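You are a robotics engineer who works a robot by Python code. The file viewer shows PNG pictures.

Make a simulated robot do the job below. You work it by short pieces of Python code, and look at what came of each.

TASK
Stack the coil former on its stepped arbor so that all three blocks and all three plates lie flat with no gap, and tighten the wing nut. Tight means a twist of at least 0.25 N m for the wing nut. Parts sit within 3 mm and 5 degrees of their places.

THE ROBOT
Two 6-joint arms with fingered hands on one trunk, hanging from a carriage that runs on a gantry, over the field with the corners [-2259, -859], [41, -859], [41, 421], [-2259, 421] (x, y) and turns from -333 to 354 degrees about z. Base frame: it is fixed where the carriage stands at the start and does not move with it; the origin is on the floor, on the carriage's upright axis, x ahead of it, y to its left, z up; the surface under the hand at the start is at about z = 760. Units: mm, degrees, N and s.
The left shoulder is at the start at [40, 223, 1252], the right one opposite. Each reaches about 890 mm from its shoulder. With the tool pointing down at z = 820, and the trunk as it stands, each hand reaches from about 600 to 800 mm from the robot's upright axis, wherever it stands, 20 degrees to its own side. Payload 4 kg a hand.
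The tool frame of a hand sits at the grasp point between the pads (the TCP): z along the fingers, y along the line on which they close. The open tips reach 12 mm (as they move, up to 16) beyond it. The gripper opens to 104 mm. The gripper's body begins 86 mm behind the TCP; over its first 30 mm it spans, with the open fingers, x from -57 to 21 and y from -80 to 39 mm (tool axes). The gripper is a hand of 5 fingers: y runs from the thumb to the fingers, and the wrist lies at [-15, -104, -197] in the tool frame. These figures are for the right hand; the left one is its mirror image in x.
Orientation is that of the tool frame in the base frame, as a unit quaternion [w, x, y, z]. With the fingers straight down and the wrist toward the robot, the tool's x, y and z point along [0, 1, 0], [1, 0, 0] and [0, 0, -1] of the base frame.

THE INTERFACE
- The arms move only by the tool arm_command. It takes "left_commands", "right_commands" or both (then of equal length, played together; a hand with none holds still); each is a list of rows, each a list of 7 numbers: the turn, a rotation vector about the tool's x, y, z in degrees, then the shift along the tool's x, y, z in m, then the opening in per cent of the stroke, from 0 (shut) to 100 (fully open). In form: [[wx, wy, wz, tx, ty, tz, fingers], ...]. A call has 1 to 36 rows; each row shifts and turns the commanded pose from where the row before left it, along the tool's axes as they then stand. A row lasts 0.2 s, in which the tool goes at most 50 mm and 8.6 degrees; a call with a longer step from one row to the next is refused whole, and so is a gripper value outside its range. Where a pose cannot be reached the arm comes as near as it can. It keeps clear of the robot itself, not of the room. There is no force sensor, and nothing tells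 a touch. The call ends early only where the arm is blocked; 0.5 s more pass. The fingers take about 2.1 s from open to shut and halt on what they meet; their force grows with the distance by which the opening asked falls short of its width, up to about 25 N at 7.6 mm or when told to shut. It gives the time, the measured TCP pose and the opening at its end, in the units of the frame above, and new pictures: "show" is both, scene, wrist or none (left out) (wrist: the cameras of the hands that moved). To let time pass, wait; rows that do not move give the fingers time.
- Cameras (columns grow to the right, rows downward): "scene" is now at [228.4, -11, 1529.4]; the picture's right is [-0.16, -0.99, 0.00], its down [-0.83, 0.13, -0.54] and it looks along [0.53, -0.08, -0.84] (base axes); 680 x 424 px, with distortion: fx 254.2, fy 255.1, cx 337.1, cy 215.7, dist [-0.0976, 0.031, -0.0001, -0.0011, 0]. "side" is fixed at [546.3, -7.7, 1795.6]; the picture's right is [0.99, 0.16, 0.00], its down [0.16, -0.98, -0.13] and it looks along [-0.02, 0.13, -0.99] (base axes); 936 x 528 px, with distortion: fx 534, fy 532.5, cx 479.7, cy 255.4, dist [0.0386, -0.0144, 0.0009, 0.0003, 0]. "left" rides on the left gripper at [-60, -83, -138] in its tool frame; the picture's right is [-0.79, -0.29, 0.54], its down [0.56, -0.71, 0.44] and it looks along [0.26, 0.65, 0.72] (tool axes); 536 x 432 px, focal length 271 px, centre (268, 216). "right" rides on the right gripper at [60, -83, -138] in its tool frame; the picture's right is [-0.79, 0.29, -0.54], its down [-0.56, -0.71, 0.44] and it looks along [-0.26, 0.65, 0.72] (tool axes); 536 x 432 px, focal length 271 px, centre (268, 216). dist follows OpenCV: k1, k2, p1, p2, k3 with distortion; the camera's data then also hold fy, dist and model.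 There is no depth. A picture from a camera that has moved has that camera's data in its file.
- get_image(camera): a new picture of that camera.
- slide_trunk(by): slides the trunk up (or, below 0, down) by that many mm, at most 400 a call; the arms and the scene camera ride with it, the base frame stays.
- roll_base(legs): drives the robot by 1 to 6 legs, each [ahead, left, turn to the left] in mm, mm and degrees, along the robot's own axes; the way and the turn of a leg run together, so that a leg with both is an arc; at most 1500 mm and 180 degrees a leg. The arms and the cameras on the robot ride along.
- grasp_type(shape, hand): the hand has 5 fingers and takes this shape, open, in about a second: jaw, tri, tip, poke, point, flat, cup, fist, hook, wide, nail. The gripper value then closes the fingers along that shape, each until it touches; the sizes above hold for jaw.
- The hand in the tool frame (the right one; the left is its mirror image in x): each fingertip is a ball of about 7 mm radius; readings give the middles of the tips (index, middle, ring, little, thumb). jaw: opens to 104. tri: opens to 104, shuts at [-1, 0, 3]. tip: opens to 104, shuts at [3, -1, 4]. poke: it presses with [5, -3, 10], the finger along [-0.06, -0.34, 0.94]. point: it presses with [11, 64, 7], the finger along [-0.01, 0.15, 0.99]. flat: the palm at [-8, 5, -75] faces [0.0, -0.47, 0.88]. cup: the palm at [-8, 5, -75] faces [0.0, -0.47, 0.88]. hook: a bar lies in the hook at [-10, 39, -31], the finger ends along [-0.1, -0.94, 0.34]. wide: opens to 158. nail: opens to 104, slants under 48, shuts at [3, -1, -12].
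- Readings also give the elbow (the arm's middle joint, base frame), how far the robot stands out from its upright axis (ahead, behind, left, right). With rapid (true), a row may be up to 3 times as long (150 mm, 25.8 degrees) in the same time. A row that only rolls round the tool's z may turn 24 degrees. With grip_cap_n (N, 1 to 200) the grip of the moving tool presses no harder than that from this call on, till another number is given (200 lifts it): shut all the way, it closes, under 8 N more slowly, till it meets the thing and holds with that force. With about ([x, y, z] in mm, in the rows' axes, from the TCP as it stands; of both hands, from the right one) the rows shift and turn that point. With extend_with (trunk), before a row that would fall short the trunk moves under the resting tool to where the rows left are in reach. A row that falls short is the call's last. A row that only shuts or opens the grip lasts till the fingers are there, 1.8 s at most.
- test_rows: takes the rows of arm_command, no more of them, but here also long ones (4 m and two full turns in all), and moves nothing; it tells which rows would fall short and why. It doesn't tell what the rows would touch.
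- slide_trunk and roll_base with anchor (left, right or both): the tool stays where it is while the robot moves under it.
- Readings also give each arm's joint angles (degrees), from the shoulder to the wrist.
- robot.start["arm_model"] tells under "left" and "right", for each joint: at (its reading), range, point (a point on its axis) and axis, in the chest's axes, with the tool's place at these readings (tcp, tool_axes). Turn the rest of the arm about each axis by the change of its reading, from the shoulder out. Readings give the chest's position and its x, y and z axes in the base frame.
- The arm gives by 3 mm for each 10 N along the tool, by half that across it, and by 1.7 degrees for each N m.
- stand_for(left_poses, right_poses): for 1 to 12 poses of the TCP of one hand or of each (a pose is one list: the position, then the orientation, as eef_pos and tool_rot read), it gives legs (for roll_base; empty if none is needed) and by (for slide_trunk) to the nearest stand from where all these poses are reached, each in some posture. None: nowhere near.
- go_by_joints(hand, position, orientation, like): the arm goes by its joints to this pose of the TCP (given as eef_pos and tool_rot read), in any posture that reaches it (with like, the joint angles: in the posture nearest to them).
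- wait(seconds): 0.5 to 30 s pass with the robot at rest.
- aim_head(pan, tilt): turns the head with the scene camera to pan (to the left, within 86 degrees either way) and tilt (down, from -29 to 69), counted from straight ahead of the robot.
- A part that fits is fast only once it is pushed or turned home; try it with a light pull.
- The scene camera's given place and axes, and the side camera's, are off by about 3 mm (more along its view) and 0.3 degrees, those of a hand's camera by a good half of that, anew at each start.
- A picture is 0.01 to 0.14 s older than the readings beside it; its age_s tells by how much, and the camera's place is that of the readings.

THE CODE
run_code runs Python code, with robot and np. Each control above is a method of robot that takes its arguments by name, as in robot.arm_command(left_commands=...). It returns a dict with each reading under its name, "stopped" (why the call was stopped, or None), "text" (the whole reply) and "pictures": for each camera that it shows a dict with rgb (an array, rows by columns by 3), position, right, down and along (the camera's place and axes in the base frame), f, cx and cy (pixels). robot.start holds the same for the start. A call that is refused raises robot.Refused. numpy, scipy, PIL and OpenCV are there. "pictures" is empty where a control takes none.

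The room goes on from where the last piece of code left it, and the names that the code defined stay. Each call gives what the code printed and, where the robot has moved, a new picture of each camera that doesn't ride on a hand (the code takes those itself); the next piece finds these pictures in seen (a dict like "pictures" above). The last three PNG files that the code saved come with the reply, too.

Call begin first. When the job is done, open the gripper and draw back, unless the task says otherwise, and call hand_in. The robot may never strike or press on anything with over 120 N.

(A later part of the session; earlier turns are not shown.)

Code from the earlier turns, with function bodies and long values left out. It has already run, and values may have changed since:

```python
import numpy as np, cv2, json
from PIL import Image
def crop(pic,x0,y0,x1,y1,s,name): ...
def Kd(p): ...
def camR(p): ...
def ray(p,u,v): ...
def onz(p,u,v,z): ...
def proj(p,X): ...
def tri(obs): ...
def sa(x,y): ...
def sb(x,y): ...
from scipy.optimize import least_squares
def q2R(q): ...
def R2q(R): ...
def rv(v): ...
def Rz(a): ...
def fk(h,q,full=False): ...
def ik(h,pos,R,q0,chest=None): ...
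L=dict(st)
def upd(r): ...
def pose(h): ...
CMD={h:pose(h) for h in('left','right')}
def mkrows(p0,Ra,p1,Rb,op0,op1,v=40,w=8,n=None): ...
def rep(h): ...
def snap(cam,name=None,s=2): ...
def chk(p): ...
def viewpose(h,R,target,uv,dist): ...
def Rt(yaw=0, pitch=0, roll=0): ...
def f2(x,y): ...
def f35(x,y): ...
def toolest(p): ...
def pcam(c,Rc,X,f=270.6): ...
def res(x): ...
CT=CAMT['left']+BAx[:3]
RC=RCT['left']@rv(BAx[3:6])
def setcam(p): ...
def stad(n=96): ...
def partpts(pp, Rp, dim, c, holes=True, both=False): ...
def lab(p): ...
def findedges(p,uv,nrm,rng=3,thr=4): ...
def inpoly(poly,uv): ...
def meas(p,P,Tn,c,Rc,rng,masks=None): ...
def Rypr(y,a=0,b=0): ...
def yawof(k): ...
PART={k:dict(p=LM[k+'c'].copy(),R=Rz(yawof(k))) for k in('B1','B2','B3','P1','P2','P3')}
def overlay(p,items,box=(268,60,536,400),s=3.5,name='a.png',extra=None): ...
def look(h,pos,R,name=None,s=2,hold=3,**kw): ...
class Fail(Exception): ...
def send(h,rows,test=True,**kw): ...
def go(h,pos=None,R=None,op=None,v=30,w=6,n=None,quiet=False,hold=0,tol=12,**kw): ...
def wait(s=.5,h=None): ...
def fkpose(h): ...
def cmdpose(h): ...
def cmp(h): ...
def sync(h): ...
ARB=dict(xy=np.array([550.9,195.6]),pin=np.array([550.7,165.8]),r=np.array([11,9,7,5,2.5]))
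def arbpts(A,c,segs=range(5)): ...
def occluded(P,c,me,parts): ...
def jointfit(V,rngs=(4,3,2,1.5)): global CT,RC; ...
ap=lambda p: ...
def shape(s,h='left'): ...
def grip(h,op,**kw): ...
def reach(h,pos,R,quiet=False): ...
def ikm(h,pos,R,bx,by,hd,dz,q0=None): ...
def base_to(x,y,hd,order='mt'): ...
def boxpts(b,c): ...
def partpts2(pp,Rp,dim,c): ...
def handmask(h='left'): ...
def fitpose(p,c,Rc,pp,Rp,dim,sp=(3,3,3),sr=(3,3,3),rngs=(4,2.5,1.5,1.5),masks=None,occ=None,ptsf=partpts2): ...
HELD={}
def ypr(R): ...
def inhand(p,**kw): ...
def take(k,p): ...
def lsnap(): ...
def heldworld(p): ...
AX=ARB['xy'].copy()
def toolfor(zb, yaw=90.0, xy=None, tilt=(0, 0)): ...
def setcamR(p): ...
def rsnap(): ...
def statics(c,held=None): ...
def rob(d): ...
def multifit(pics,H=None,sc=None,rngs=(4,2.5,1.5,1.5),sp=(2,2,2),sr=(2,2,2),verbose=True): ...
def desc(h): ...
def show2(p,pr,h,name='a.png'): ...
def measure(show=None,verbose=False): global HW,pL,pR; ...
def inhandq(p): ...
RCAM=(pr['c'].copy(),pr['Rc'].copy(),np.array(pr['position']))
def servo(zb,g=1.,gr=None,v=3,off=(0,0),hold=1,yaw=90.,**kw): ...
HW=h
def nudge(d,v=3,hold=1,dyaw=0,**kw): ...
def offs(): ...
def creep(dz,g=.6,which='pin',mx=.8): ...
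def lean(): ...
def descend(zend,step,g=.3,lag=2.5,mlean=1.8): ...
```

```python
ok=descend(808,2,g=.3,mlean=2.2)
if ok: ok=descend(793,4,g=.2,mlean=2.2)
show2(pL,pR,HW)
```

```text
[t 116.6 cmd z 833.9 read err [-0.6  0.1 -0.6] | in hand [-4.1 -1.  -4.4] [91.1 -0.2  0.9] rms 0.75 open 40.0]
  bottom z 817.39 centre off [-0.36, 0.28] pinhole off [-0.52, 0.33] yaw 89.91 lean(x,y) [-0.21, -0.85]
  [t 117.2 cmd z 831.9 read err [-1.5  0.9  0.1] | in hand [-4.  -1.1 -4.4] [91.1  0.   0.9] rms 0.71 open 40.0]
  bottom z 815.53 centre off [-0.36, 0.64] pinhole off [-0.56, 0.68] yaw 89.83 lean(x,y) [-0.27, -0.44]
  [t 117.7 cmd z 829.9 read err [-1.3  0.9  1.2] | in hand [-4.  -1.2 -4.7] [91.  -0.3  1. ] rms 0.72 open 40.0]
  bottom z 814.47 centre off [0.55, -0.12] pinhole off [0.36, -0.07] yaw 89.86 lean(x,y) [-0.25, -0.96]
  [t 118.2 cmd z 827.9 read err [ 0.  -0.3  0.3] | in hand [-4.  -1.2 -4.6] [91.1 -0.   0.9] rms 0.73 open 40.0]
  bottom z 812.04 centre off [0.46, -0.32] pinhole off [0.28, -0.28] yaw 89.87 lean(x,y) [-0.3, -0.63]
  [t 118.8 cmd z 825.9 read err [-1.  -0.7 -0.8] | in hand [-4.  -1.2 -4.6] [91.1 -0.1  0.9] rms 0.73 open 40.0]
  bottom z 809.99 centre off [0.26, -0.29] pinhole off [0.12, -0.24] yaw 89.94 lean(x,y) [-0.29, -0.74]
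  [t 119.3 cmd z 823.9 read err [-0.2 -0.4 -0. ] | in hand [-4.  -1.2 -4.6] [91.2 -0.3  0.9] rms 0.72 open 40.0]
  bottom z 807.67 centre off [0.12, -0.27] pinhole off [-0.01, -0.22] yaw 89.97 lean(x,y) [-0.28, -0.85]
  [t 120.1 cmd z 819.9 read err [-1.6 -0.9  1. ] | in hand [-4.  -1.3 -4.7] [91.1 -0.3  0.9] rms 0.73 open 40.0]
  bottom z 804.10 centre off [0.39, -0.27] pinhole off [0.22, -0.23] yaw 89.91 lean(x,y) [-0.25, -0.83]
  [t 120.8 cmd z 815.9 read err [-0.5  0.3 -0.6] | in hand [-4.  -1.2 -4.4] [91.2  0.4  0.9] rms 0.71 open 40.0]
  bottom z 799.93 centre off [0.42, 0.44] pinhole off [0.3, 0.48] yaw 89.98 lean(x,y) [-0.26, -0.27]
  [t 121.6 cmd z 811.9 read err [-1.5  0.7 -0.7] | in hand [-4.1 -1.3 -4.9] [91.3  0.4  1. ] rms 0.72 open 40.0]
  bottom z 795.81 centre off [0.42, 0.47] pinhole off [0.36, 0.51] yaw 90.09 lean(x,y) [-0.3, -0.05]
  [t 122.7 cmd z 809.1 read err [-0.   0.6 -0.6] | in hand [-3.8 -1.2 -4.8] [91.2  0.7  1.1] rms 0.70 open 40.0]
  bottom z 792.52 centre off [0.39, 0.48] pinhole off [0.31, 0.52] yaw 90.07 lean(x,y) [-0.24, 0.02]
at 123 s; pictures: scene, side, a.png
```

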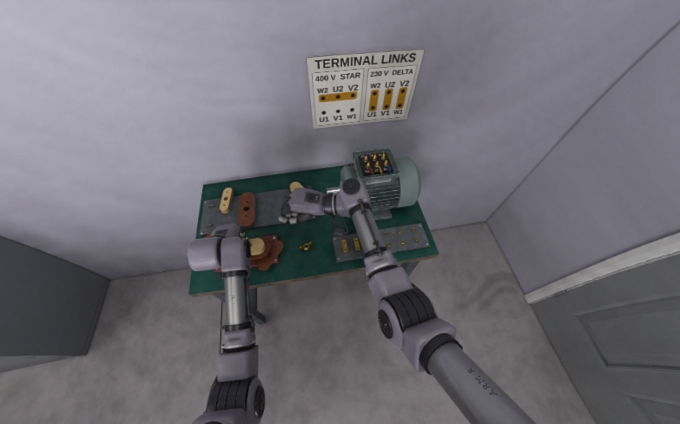

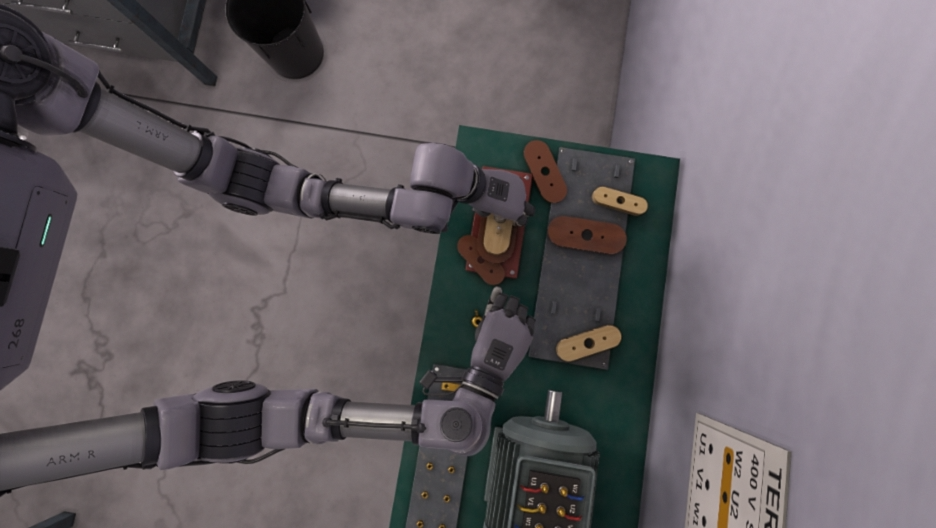

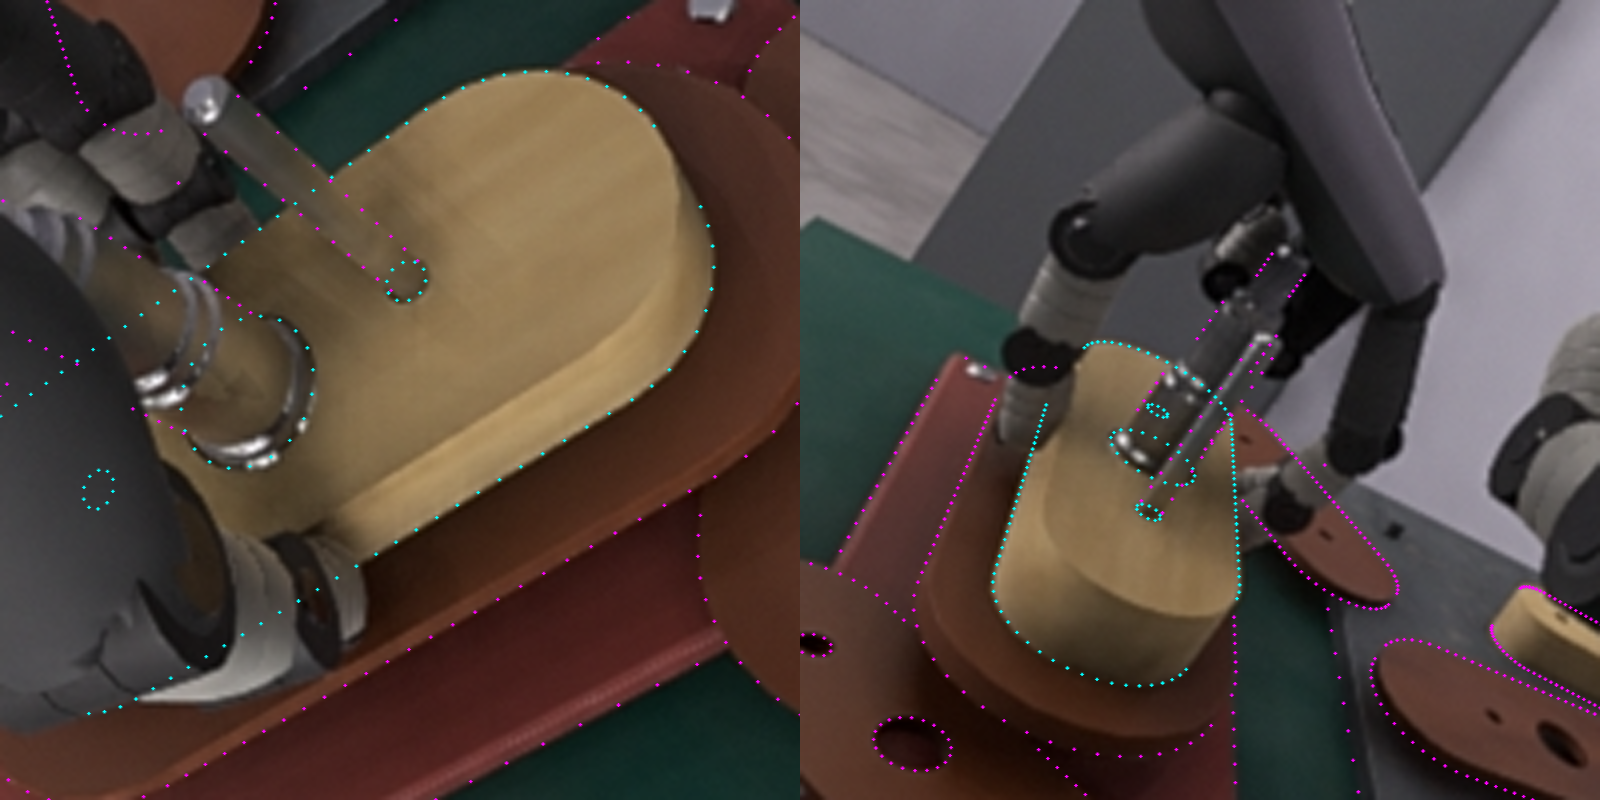

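```python
nudge([0,0,-1]);measure()
grip('left',62)
def placed(k,zt):
    PART[k]=dict(p=np.array([*AX,zt]),R=Rz(90),dim=HELD['dim'].copy(),placed=True)
def checkplaced(k,show='a.png'):
    global pL,pR
    d=PART.pop(k);pL=lsnap();pR=rsnap()
    if np.linalg.norm(RCAM[2]-pR['c'])<4: pR['c'],pR['Rc']=RCAM[0].copy(),RCAM[1].copy()
    h=multifit([pL,pR],d,sc=[(.7,.12),(.7,.15)]);PART[k]=d
    show2(pL,pR,h,show);return h
placed('B1',812.4)
nudge([0,0,25],v=8);h=checkplaced('B1')
nudge([0,0,100],v=20);rep('left')
```

```text
[t 123.6 cmd z 808.1 read err [ 0.1  0.6 -0.1] | in hand [-3.8 -1.1 -5.2] [91.1  0.5  1.6] rms 0.73 open 40.5]
  bottom z 792.22 centre off [0.48, 0.4] pinhole off [0.33, 0.44] yaw 89.93 lean(x,y) [0.38, 0.01]
left 62 opening 64.7 [[-9.3, 38.8, 3.9], [10.4, 38.6, 3.8], [25.8, -7.4, -56.2], [41.6, -10.0, -63.1], [0.1, -40.9, 3.2]] t 125.0
  cams [[-0.49, -0.33, 0.75, 0.08, 0.05, 0.0], [0.02, -0.02, 0.39, -0.05, 0.0, -0.02]] n [(487, 93), (429, 108)] rms 0.62
  bottom z 792.21 centre off [0.42, 0.5] pinhole off [0.32, 0.55] yaw 90.02 lean(x,y) [0.55, -0.05]
left t 127.8 pos [550.8 200.5 931.3] err [-1.8  0.9 -1.8] roterr [-0.15, 0.03, 0.05] open 65.3 q [29.8, -5.6, 0.0, 96.3, -6.3, -88.4, -1.3] chest z 1252.4
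at 128 s; pictures: scene, side, a.png
```

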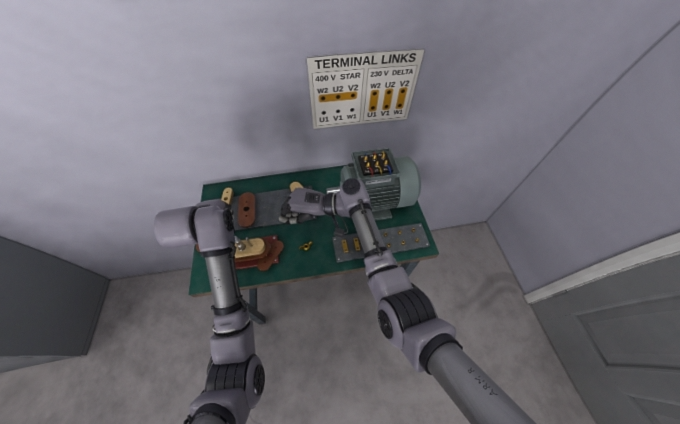

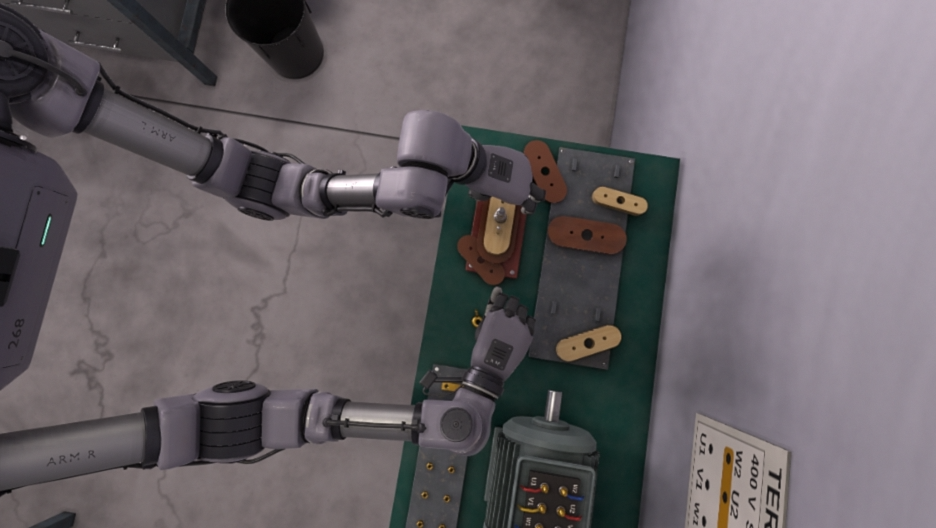

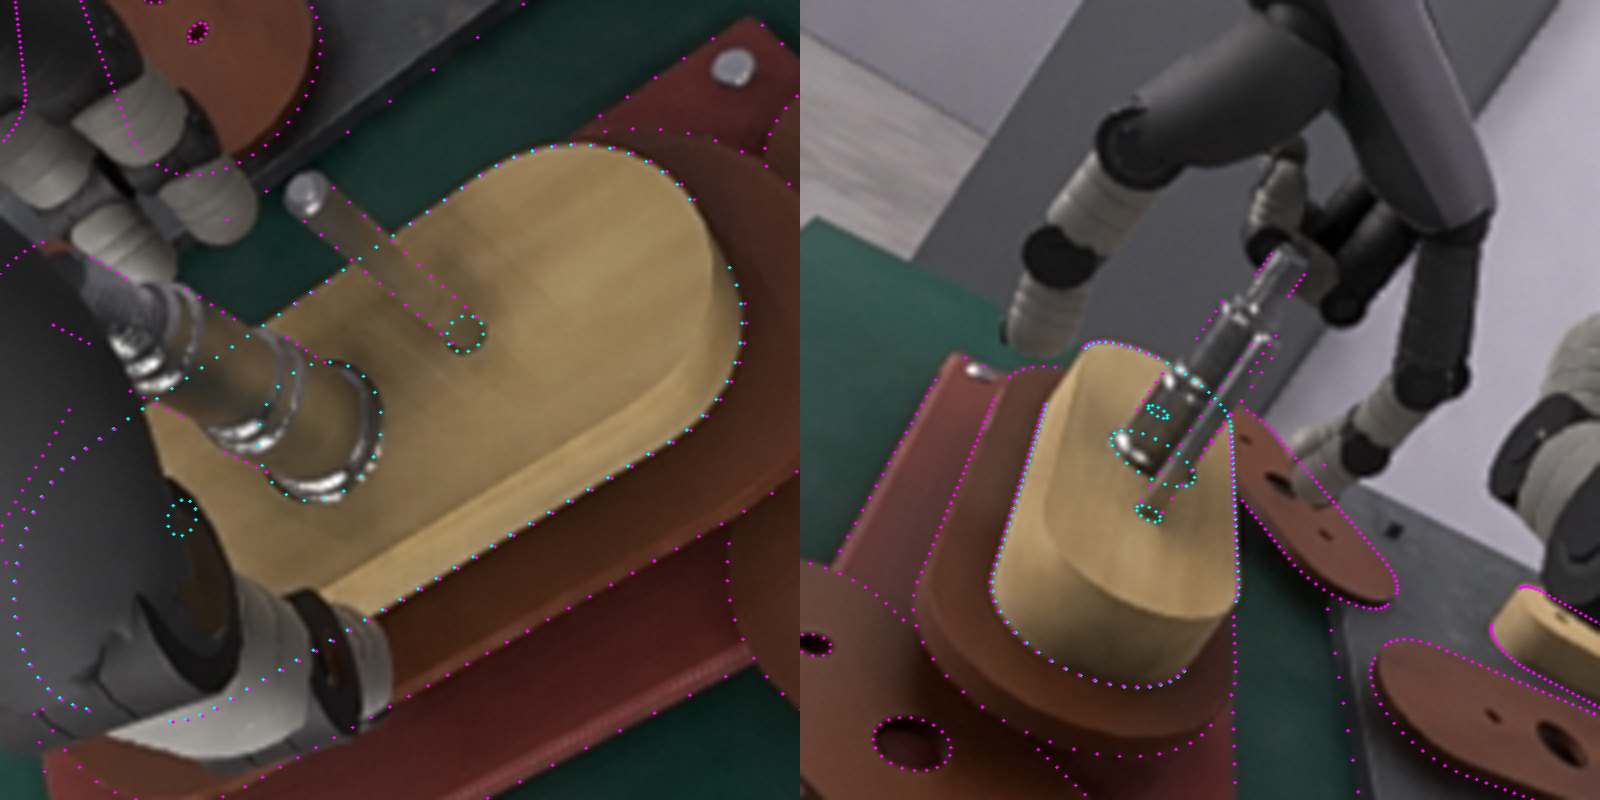

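```python
PART['B1'].update(p=np.array([*h['p'][:2],812.3]))
def rel(p):
    return np.array([L['chest position'][0],L['chest position'][1],0])+np.array(L['chest axes']).T@np.array(p,float)
def hdg(): ca=np.array(L['chest axes']);return np.degrees(np.arctan2(ca[0,1],ca[0,0]))
def park_right():
    go('right',rel([647,34,1060]),Rt(70+hdg(),35),quiet=True);go('right',rel([620,-60,1100]),Rt(50+hdg(),25),quiet=True)
def watch_right():
    global RCAM,pR
    go('right',[585,0,1060],Rt(70,35),quiet=True);go('right',[585,45,895],Rt(76,42),hold=3,quiet=True)
    pR=rsnap();c0=pR['c'].copy()
    pR['c']=c0+[-.4,1.8,1.1];pR['Rc']=rv([.1,.14,-.3])@pR['Rc']
    multifit([pR],None,sc=[(1.2,.2)],rngs=(4,3,2,1.5));RCAM=(pR['c'].copy(),pR['Rc'].copy(),np.array(pR['position']))
park_right()
go('left',[590,230,945],Rt(-40))
base_to(35,190,-30)
grip('left',70)
def refit(k,p,show='a.png',box=(180,120,536,432)):
    d=PART.pop(k);h=multifit([p],d,sp=(1,1,.5),sr=(.5,.5,1),verbose=False);h['dim']=d['dim'];PART[k]=h
    print(k,h['p'],ypr(h['R']),'moved',h['p']-d['p'])
    if show: overlay(p,[h],box,3,show)
PART['P1']['dim']=np.array([152,60,4,22.3,6.3])
go('left',[725,194.5,860],Rt(-90))
go('left',[725,194.5,820],Rt(-90),v=10,hold=1);p=lsnap();refit('P1',p)
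```

```text
left t 132.9 pos [589.2 229.7 945.5] err [-0.8 -0.3  0.5] roterr [0.0, 0.0, -0.1] open 65.3 q [42.1, 9.3, 0.0, 80.6, 31.7, -92.9, -33.7] chest z 1252.5
base [36.0, 193.6, -29.3] [37.9, 192.8, 1252.3] L [734.7 110.8 944.7] [735.4 111.4 945.8] R [ 548.8 -162.4 1099.4]
left 70 opening 74.0 [[-9.8, 42.9, 4.1], [10.2, 43.2, 3.7], [25.8, -7.4, -56.2], [41.9, -9.5, -62.0], [-0.3, -44.4, 2.4]] t 137.4
left t 138.7 pos [727.1 195.6 861.3] err [2.1 1.1 1.3] roterr [-0.57, -0.0, 0.11] open 74.3 q [36.8, 20.6, 0.0, 72.2, 51.5, -92.8, -60.1] chest z 1252.3
left t 140.2 pos [727.  192.9 821.1] err [ 2.  -1.6  1.1] roterr [-0.23, -0.11, -0.11] open 74.3 q [36.5, 19.0, 0.0, 66.1, 49.9, -88.4, -64.9] chest z 1252.3
P1 [721.5 194.1 779.2] [ 0.4 -0.8  0.7] moved [ 0.2 -0.4 -0.7]
at 140 s; pictures: scene, side, a.png
```

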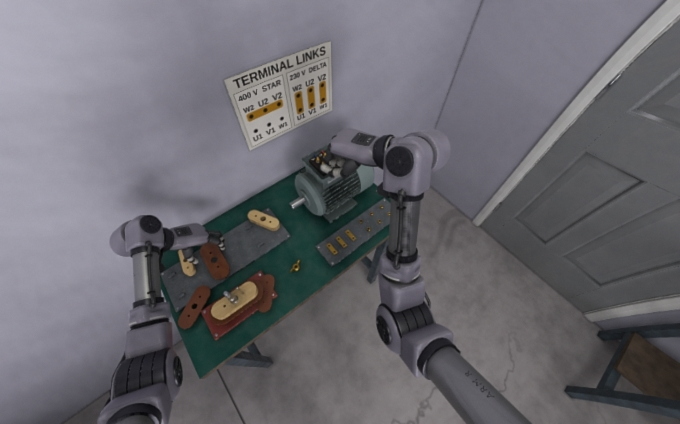

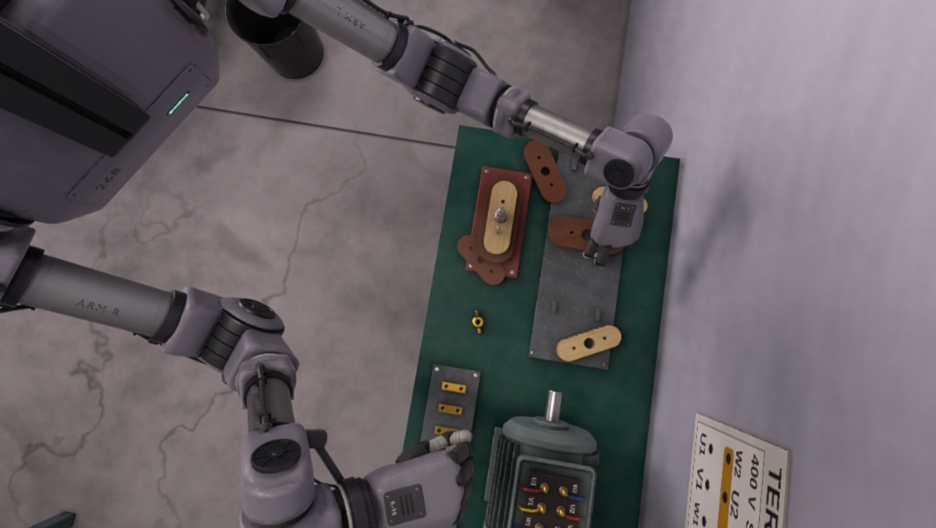

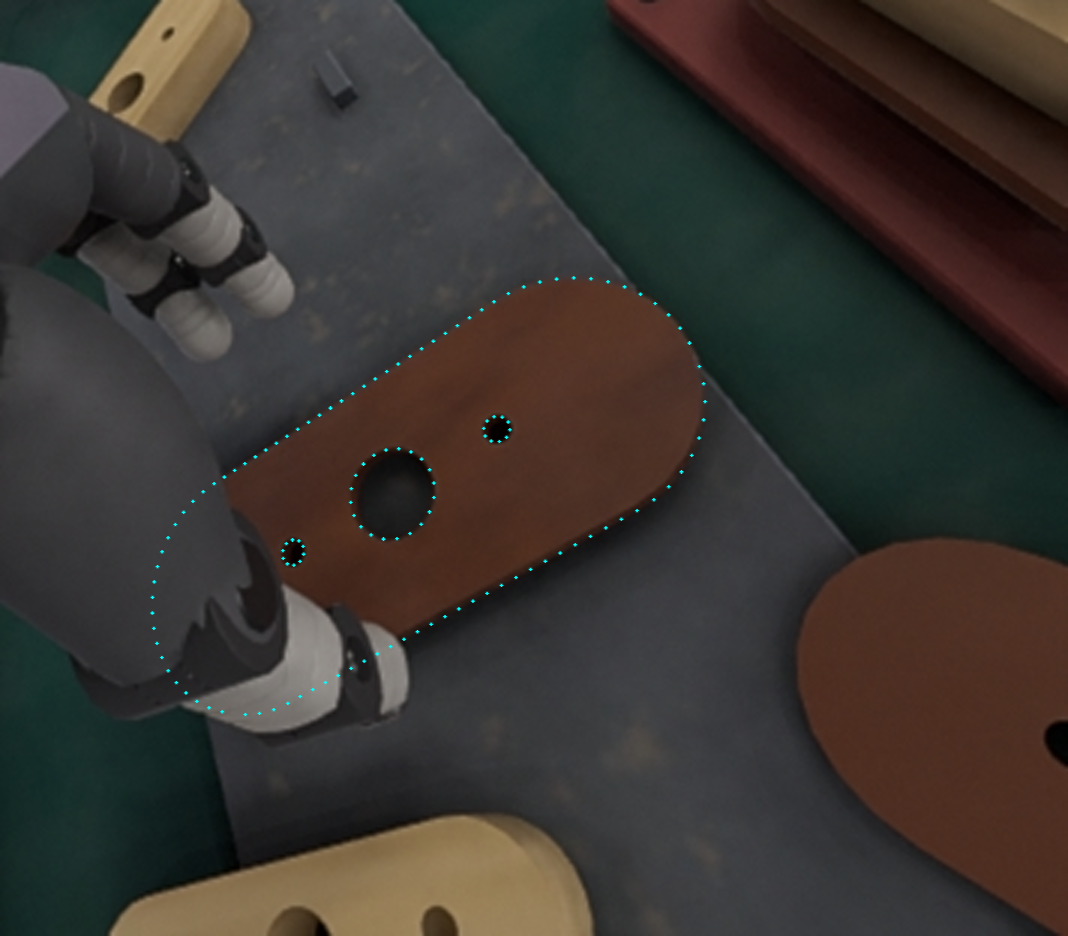

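```python
def partpts3(pp,Rp,dim,c):
    P,T=partpts2(pp,Rp,dim,c);amb=np.zeros(len(P),bool)
    if dim[2]<10:
        Pl=(P-pp)@Rp;face=np.zeros(len(P),bool);face[:96]=Pl[:96,2]<-1
        Q=P[face]+Rp[:,2]*dim[2];P=np.vstack([P,Q]);T=np.vstack([T,T[face]]);amb=np.r_[face,np.ones(len(Q),bool)]
    return P,T,amb
def partmeas(p,pp,Rp,dim,c,Rc,rng,masks=None):
    P,T,amb=partpts3(pp,Rp,dim,c);e,n,ok=meas(p,P,T,c,Rc,rng,masks)
    if amb.any():
        if rng>2: ok&=~amb
        else:
            i=np.where(amb)[0];m=len(i)//2;a,b=i[:m],i[m:];uv=pcam(c,Rc,P)
            for u,w in((a,b),(b,a)):
                d0=abs(((uv[u]-e[u])*n[u]).sum(1));d1=abs(((uv[w]-e[u])*n[u]).sum(1));sep=abs(((uv[w]-uv[u])*n[u]).sum(1))
                ok[u]&=(d0<d1)&(sep>2)
    if (c-pp)@Rp[:,2]/np.linalg.norm(c-pp)<.4: ok[96:136]=False
    if np.hypot(*(pp[:2]-AX))<15 and pp[2]<885: ok&=~occluded(P,c,'H',{})
    return P,e,n,ok
def fitpose(p,c,Rc,pp,Rp,dim,sp=(3,3,3),sr=(3,3,3),rngs=(4,2.5,1.5,1.5),masks=None):
    x=np.zeros(6)
    for rng in rngs:
        pc_,Rp_=pp+Rp@x[:3],Rp@rv(x[3:])
        P,e,n,ok=partmeas(p,pc_,Rp_,dim,c,Rc,rng,masks)
        Pl=(P[ok]-pc_)@Rp_;e=e[ok];n=n[ok]
        def f(x): return np.r_[rob(((pcam(c,Rc,Pl@(Rp@rv(x[3:])).T+pp+Rp@x[:3])-e)*n).sum(1)/.35),x[:3]/sp,x[3:]/sr]
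        s=least_squares(f,x);x=s.x
    cov=np.linalg.inv(s.jac.T@s.jac)
    return pp+Rp@x[:3],Rp@rv(x[3:]),dict(n=int(ok.sum()),rms=float(np.sqrt(np.mean(s.fun**2)).round(2)),sd=np.sqrt(np.diag(cov)).round(2).tolist())
def multifit(pics,H=None,sc=None,rngs=(4,2.5,1.5,1.5),sp=(2,2,2),sr=(2,2,2),verbose=True):
    n=len(pics);x=np.zeros(6*n+6)
    c0=[(p.setdefault('c0',p['c'].copy()),p.setdefault('Rc0',p['Rc'].copy())) for p in pics]
    sc=sc or [((.7,.12) if p['cam']=='left' else (2,.3)) for p in pics]
    def un(x):
        cams=[(c0[i][0]+x[6*i:6*i+3],rv(x[6*i+3:6*i+6])@c0[i][1]) for i in range(n)]
        return cams,(None if H is None else dict(p=H['p']+x[-6:-3],R=rv(x[-3:])@H['R'],dim=H['dim']))
    for rng in rngs:
        cams,h=un(x);M=[]
        for p,(c,Rc) in zip(pics,cams):
            P,T=statics(c,h);e,nn,ok=meas(p,P,T,c,Rc,rng);m=[P[ok],e[ok],nn[ok]]
            if h is not None:
                P,e,nn,ok=partmeas(p,h['p'],h['R'],h['dim'],c,Rc,rng)
                if h['p'][2]<800: ok&=~occluded(P,c,'H',PART)
                m+=[(P[ok]-h['p'])@h['R'],e[ok],nn[ok]]
            M.append(m)
        def f(x):
            cams,h=un(x);r=[x[-6:-3]/sp,x[-3:]/sr]
            for i,(m,(c,Rc)) in enumerate(zip(M,cams)):
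                r+=[x[6*i:6*i+3]/sc[i][0]*1.5,x[6*i+3:6*i+6]/sc[i][1]*1.5,rob(((pcam(c,Rc,m[0])-m[1])*m[2]).sum(1)/.4)]
                if h is not None and len(m[3]): r.append(rob(((pcam(c,Rc,m[3]@h['R'].T+h['p'])-m[4])*m[5]).sum(1)/.4))
            return np.concatenate(r)
        s=least_squares(f,x,max_nfev=12);x=s.x
    cams,h=un(x)
    for p,(c,Rc) in zip(pics,cams): p['c'],p['Rc']=c,Rc
    if verbose:
        print('  cams',[x[6*i:6*i+6].round(2).tolist() for i in range(n)],'n',[(len(m[0]),len(m[3]) if h else 0) for m in M],'rms',np.sqrt(np.mean(s.fun**2)).round(2))
        if h is not None: desc(h)
    return h
PART['P1'].update(p=np.array([721.3,194.5,779.8]),R=Rz(-.1));refit('P1',p,None)
def truetool(p): R=p['Rc']@RC.T;return p['c']-R@CT,R
go('left',[725,194.5,790],v=8,quiet=True)
go('left',[725,194.5,781.2],v=3,hold=1);p0=lsnap();refit('P1',p0,None);print('tool',truetool(p0)[0])
grip('left',0,grip_cap_n=10);wait(.5,'left')
p=lsnap();take('P1',p);inhand(p)
a=overlay(p0,[heldworld(p)],(180,120,440,360),3,None);b=overlay(p,[heldworld(p)],(180,120,440,360),3,None)
Image.fromarray(np.hstack([a,b])).save('a.png')
```

```text
P1 [721.5 194.2 779.3] [ 0.3 -0.7  0.5] moved [ 0.2 -0.3 -0.5]
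left t 142.3 pos [725.  195.  781.8] err [0.  0.5 0.6] roterr [-0.23, -0.0, -0.11] open 74.3 q [36.6, 18.0, 0.0, 58.6, 49.3, -83.3, -70.1] chest z 1252.3
P1 [721.5 194.  779.3] [ 0.3 -0.6  0.6] moved [ 0.  -0.2  0. ]
tool [725.7 195.9 780.7]
left 0 opening 54.9 [[-9.5, 33.8, 4.0], [10.3, 32.8, 3.4], [25.6, -7.0, -57.2], [42.9, -10.4, -64.1], [0.0, -37.0, 2.9]] t 143.6
left t 144.1 pos [725.1 195.1 781.6] err [0.1 0.6 0.4] roterr [-0.23, -0.0, -0.11] open 53.0 q [36.7, 18.0, 0.0, 58.5, 49.3, -83.3, -70.2] chest z 1252.3
  in hand [-4.69, -0.55, 0.98] ypr(level tool) [91.33, -0.61, 0.83] {'n': 95, 'rms': 0.59, 'sd': [0.08, 0.17, 0.28, 0.21, 0.34, 0.24]}
at 144 s; pictures: scene, side, a.png
```

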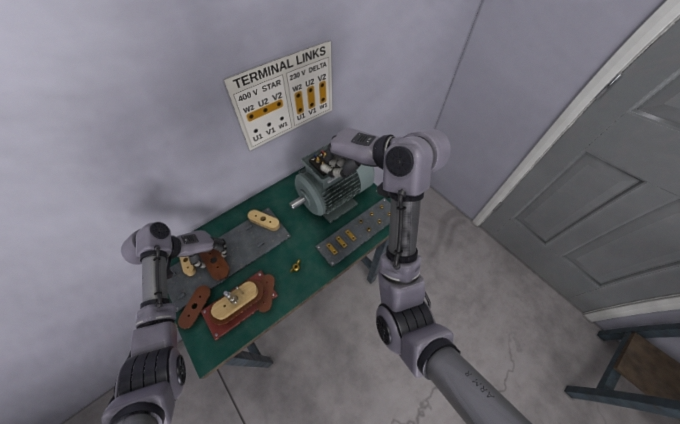

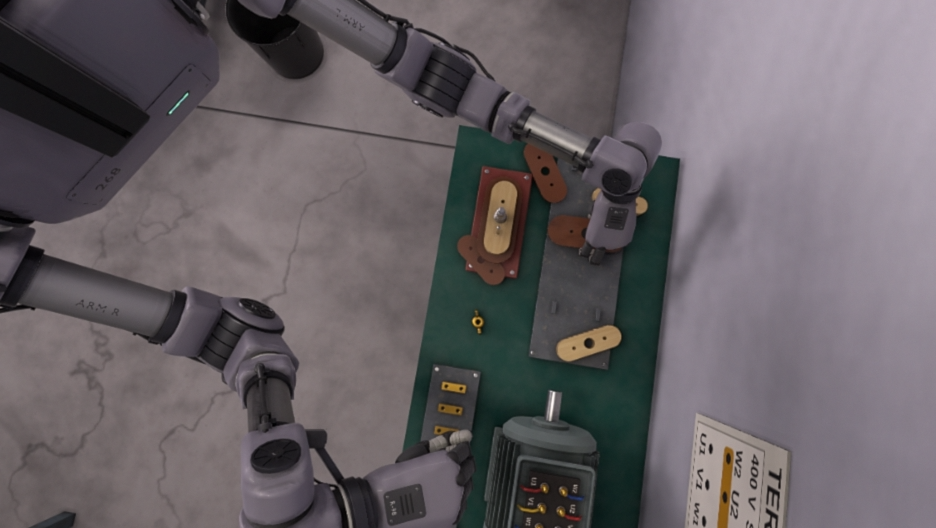

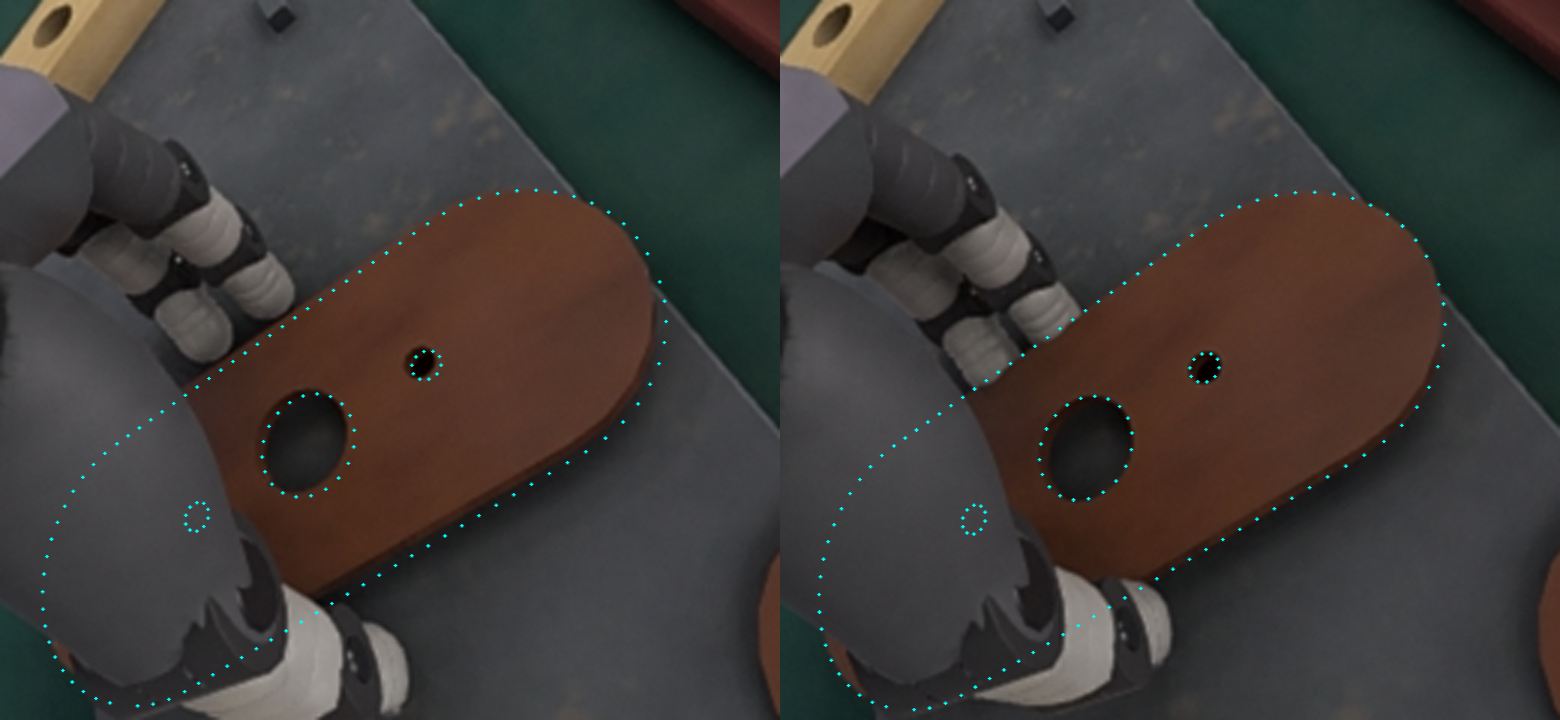

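```python
nudge([0,0,12],v=3);p=lsnap();inhand(p);print(L['left_opening'])
assert abs(HELD['p'][2]-1)<3
go('left',[725,194.5,935],v=15,quiet=True);p=lsnap();inhand(p);print(L['left_opening'])
base_to(-60,-30,0,order='tm')
p=lsnap();inhand(p);print(L['left_opening'])
t,R=toolfor(920);go('left',t,R)
watch_right()
p=lsnap();inhand(p)
t,R=toolfor(890);go('left',t,R,v=10,hold=2)
measure('a.png',True)
```

```text
in hand [-4.66, -0.57, 1.13] ypr(level tool) [91.34, -0.44, 0.77] {'n': 95, 'rms': 0.6, 'sd': [0.07, 0.18, 0.3, 0.23, 0.35, 0.24]}
52.5
  in hand [-4.46, 0.06, 3.13] ypr(level tool) [88.89, 2.39, -1.22] {'n': 69, 'rms': 0.87, 'sd': [0.09, 0.24, 0.38, 0.28, 0.51, 0.36]}
52.5
base [-61.1, -27.2, 0.5] [-60.8, -28.4, 1253.3] L [535.3 315.2 935.4] [535.2 315.9 934.5] R [ 559.7  -83.  1099.5]
  in hand [-4.42, -0.35, 1.42] ypr(level tool) [91.26, 0.86, 0.33] {'n': 79, 'rms': 0.84, 'sd': [0.11, 0.21, 0.38, 0.27, 0.48, 0.33]}
52.8
left t 154.6 pos [552.  200.6 925.4] err [ 0.6  0.2 -0.1] roterr [0.19, -0.09, -0.04] open 52.8 q [30.0, -7.4, 0.0, 94.5, -7.2, -87.1, -2.4] chest z 1253.3
  cams [[0.91, -1.63, 0.58, -0.1, -0.19, 0.04]] n [(460, 0)] rms 0.64
  in hand [-4.2, -0.11, 1.42] ypr(level tool) [90.86, 1.18, 1.07] {'n': 91, 'rms': 0.69, 'sd': [0.07, 0.18, 0.28, 0.22, 0.35, 0.27]}
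left t 158.7 pos [551.4 202.3 894.1] err [ 0.3  2.1 -1.4] roterr [-0.3, 0.33, -0.12] open 52.3 q [27.4, -7.1, 0.0, 92.4, -7.0, -81.9, -1.9] chest z 1253.3
  [t 158.7 cmd z 895.5 read err [ 0.3  2.1 -1.4] | in hand [-4.2 -0.4  1.1] [91.2  1.   1.3] rms 0.66 open 52.3]
  cams [[0.09, -0.1, 0.23, 0.05, 0.03, 0.05], [0.32, 0.03, 0.09, 0.02, 0.1, 0.05]] n [(425, 86), (455, 112)] rms 0.64
  bottom z 889.61 centre off [0.15, 2.26] pinhole off [-0.1, 2.31] yaw 89.75 lean(x,y) [0.57, 0.57]
at 159 s; pictures: scene, side, a.png
```

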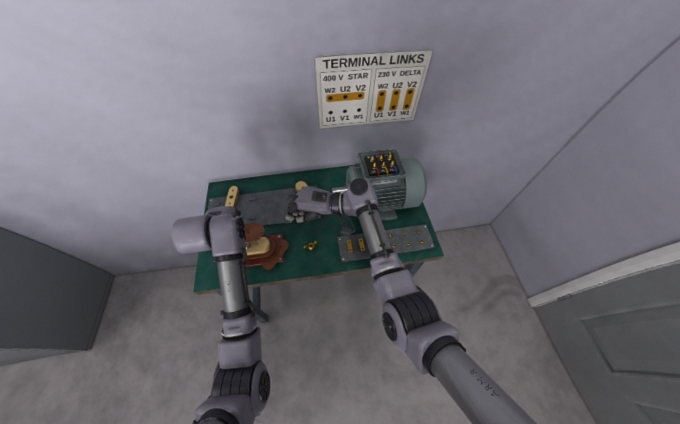

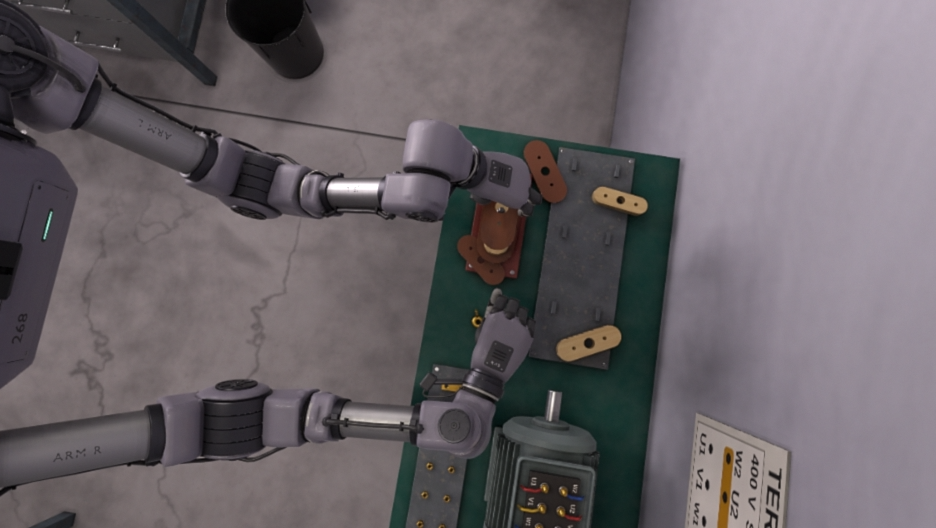

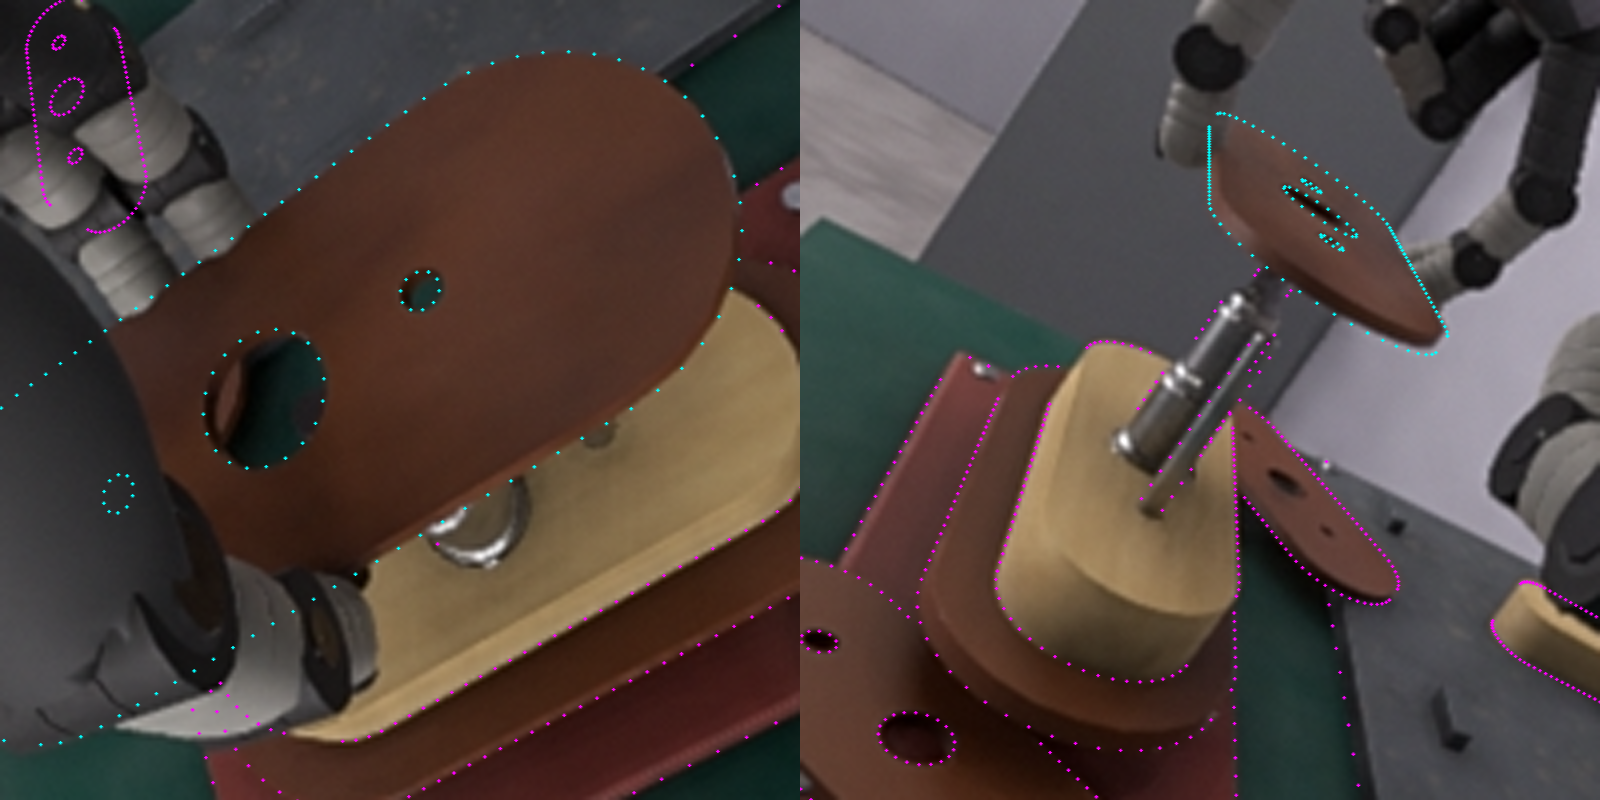

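```python
for dz,dl in((0,0),(1.5,0),(2.5,1.),(1.5,-1.)):
    H=dict(p=HW['p']+[0,0,dz],R=rv([-dl,0,0])@HW['R'],dim=HW['dim']);h=multifit([pL,pR],H,sc=[(.7,.12),(.7,.15)],rngs=(1.5,1.5,1.5))
a=overlay(pL,[],(240,170,415,330),6,None);b=overlay(pR,[],(145,145,235,225),12,None)
Image.fromarray(np.hstack([a,b])).save('a.png')
a=overlay(pL,[h],(240,170,415,330),6,None);b=overlay(pR,[h],(145,145,235,225),12,None)
Image.fromarray(np.hstack([a,b])).save('b.png')
```

```text
cams [[0.07, -0.14, 0.23, 0.06, 0.02, 0.05], [0.33, 0.01, 0.12, 0.02, 0.11, 0.05]] n [(426, 86), (455, 117)] rms 0.65
  bottom z 889.66 centre off [0.14, 2.26] pinhole off [-0.17, 2.31] yaw 89.64 lean(x,y) [0.57, 0.6]
  cams [[0.06, -0.14, 0.23, 0.06, 0.02, 0.05], [0.33, 0.01, 0.12, 0.02, 0.11, 0.05]] n [(427, 85), (455, 117)] rms 0.66
  bottom z 889.69 centre off [0.1, 2.26] pinhole off [-0.19, 2.3] yaw 89.67 lean(x,y) [0.58, 0.59]
  cams [[0.18, 0.07, 0.11, 0.01, 0.04, 0.05], [0.05, 0.01, 0.36, -0.02, 0.06, 0.03]] n [(428, 18), (459, 82)] rms 0.64
  bottom z 891.70 centre off [0.25, 2.48] pinhole off [0.14, 2.54] yaw 90.01 lean(x,y) [1.2, 2.14]
  cams [[0.06, -0.14, 0.24, 0.06, 0.02, 0.05], [0.33, 0.01, 0.12, 0.01, 0.1, 0.05]] n [(427, 86), (455, 116)] rms 0.65
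  bottom z 889.67 centre off [0.14, 2.26] pinhole off [-0.17, 2.31] yaw 89.62 lean(x,y) [0.57, 0.6]
at 159 s; pictures: none, as the robot has not moved
```

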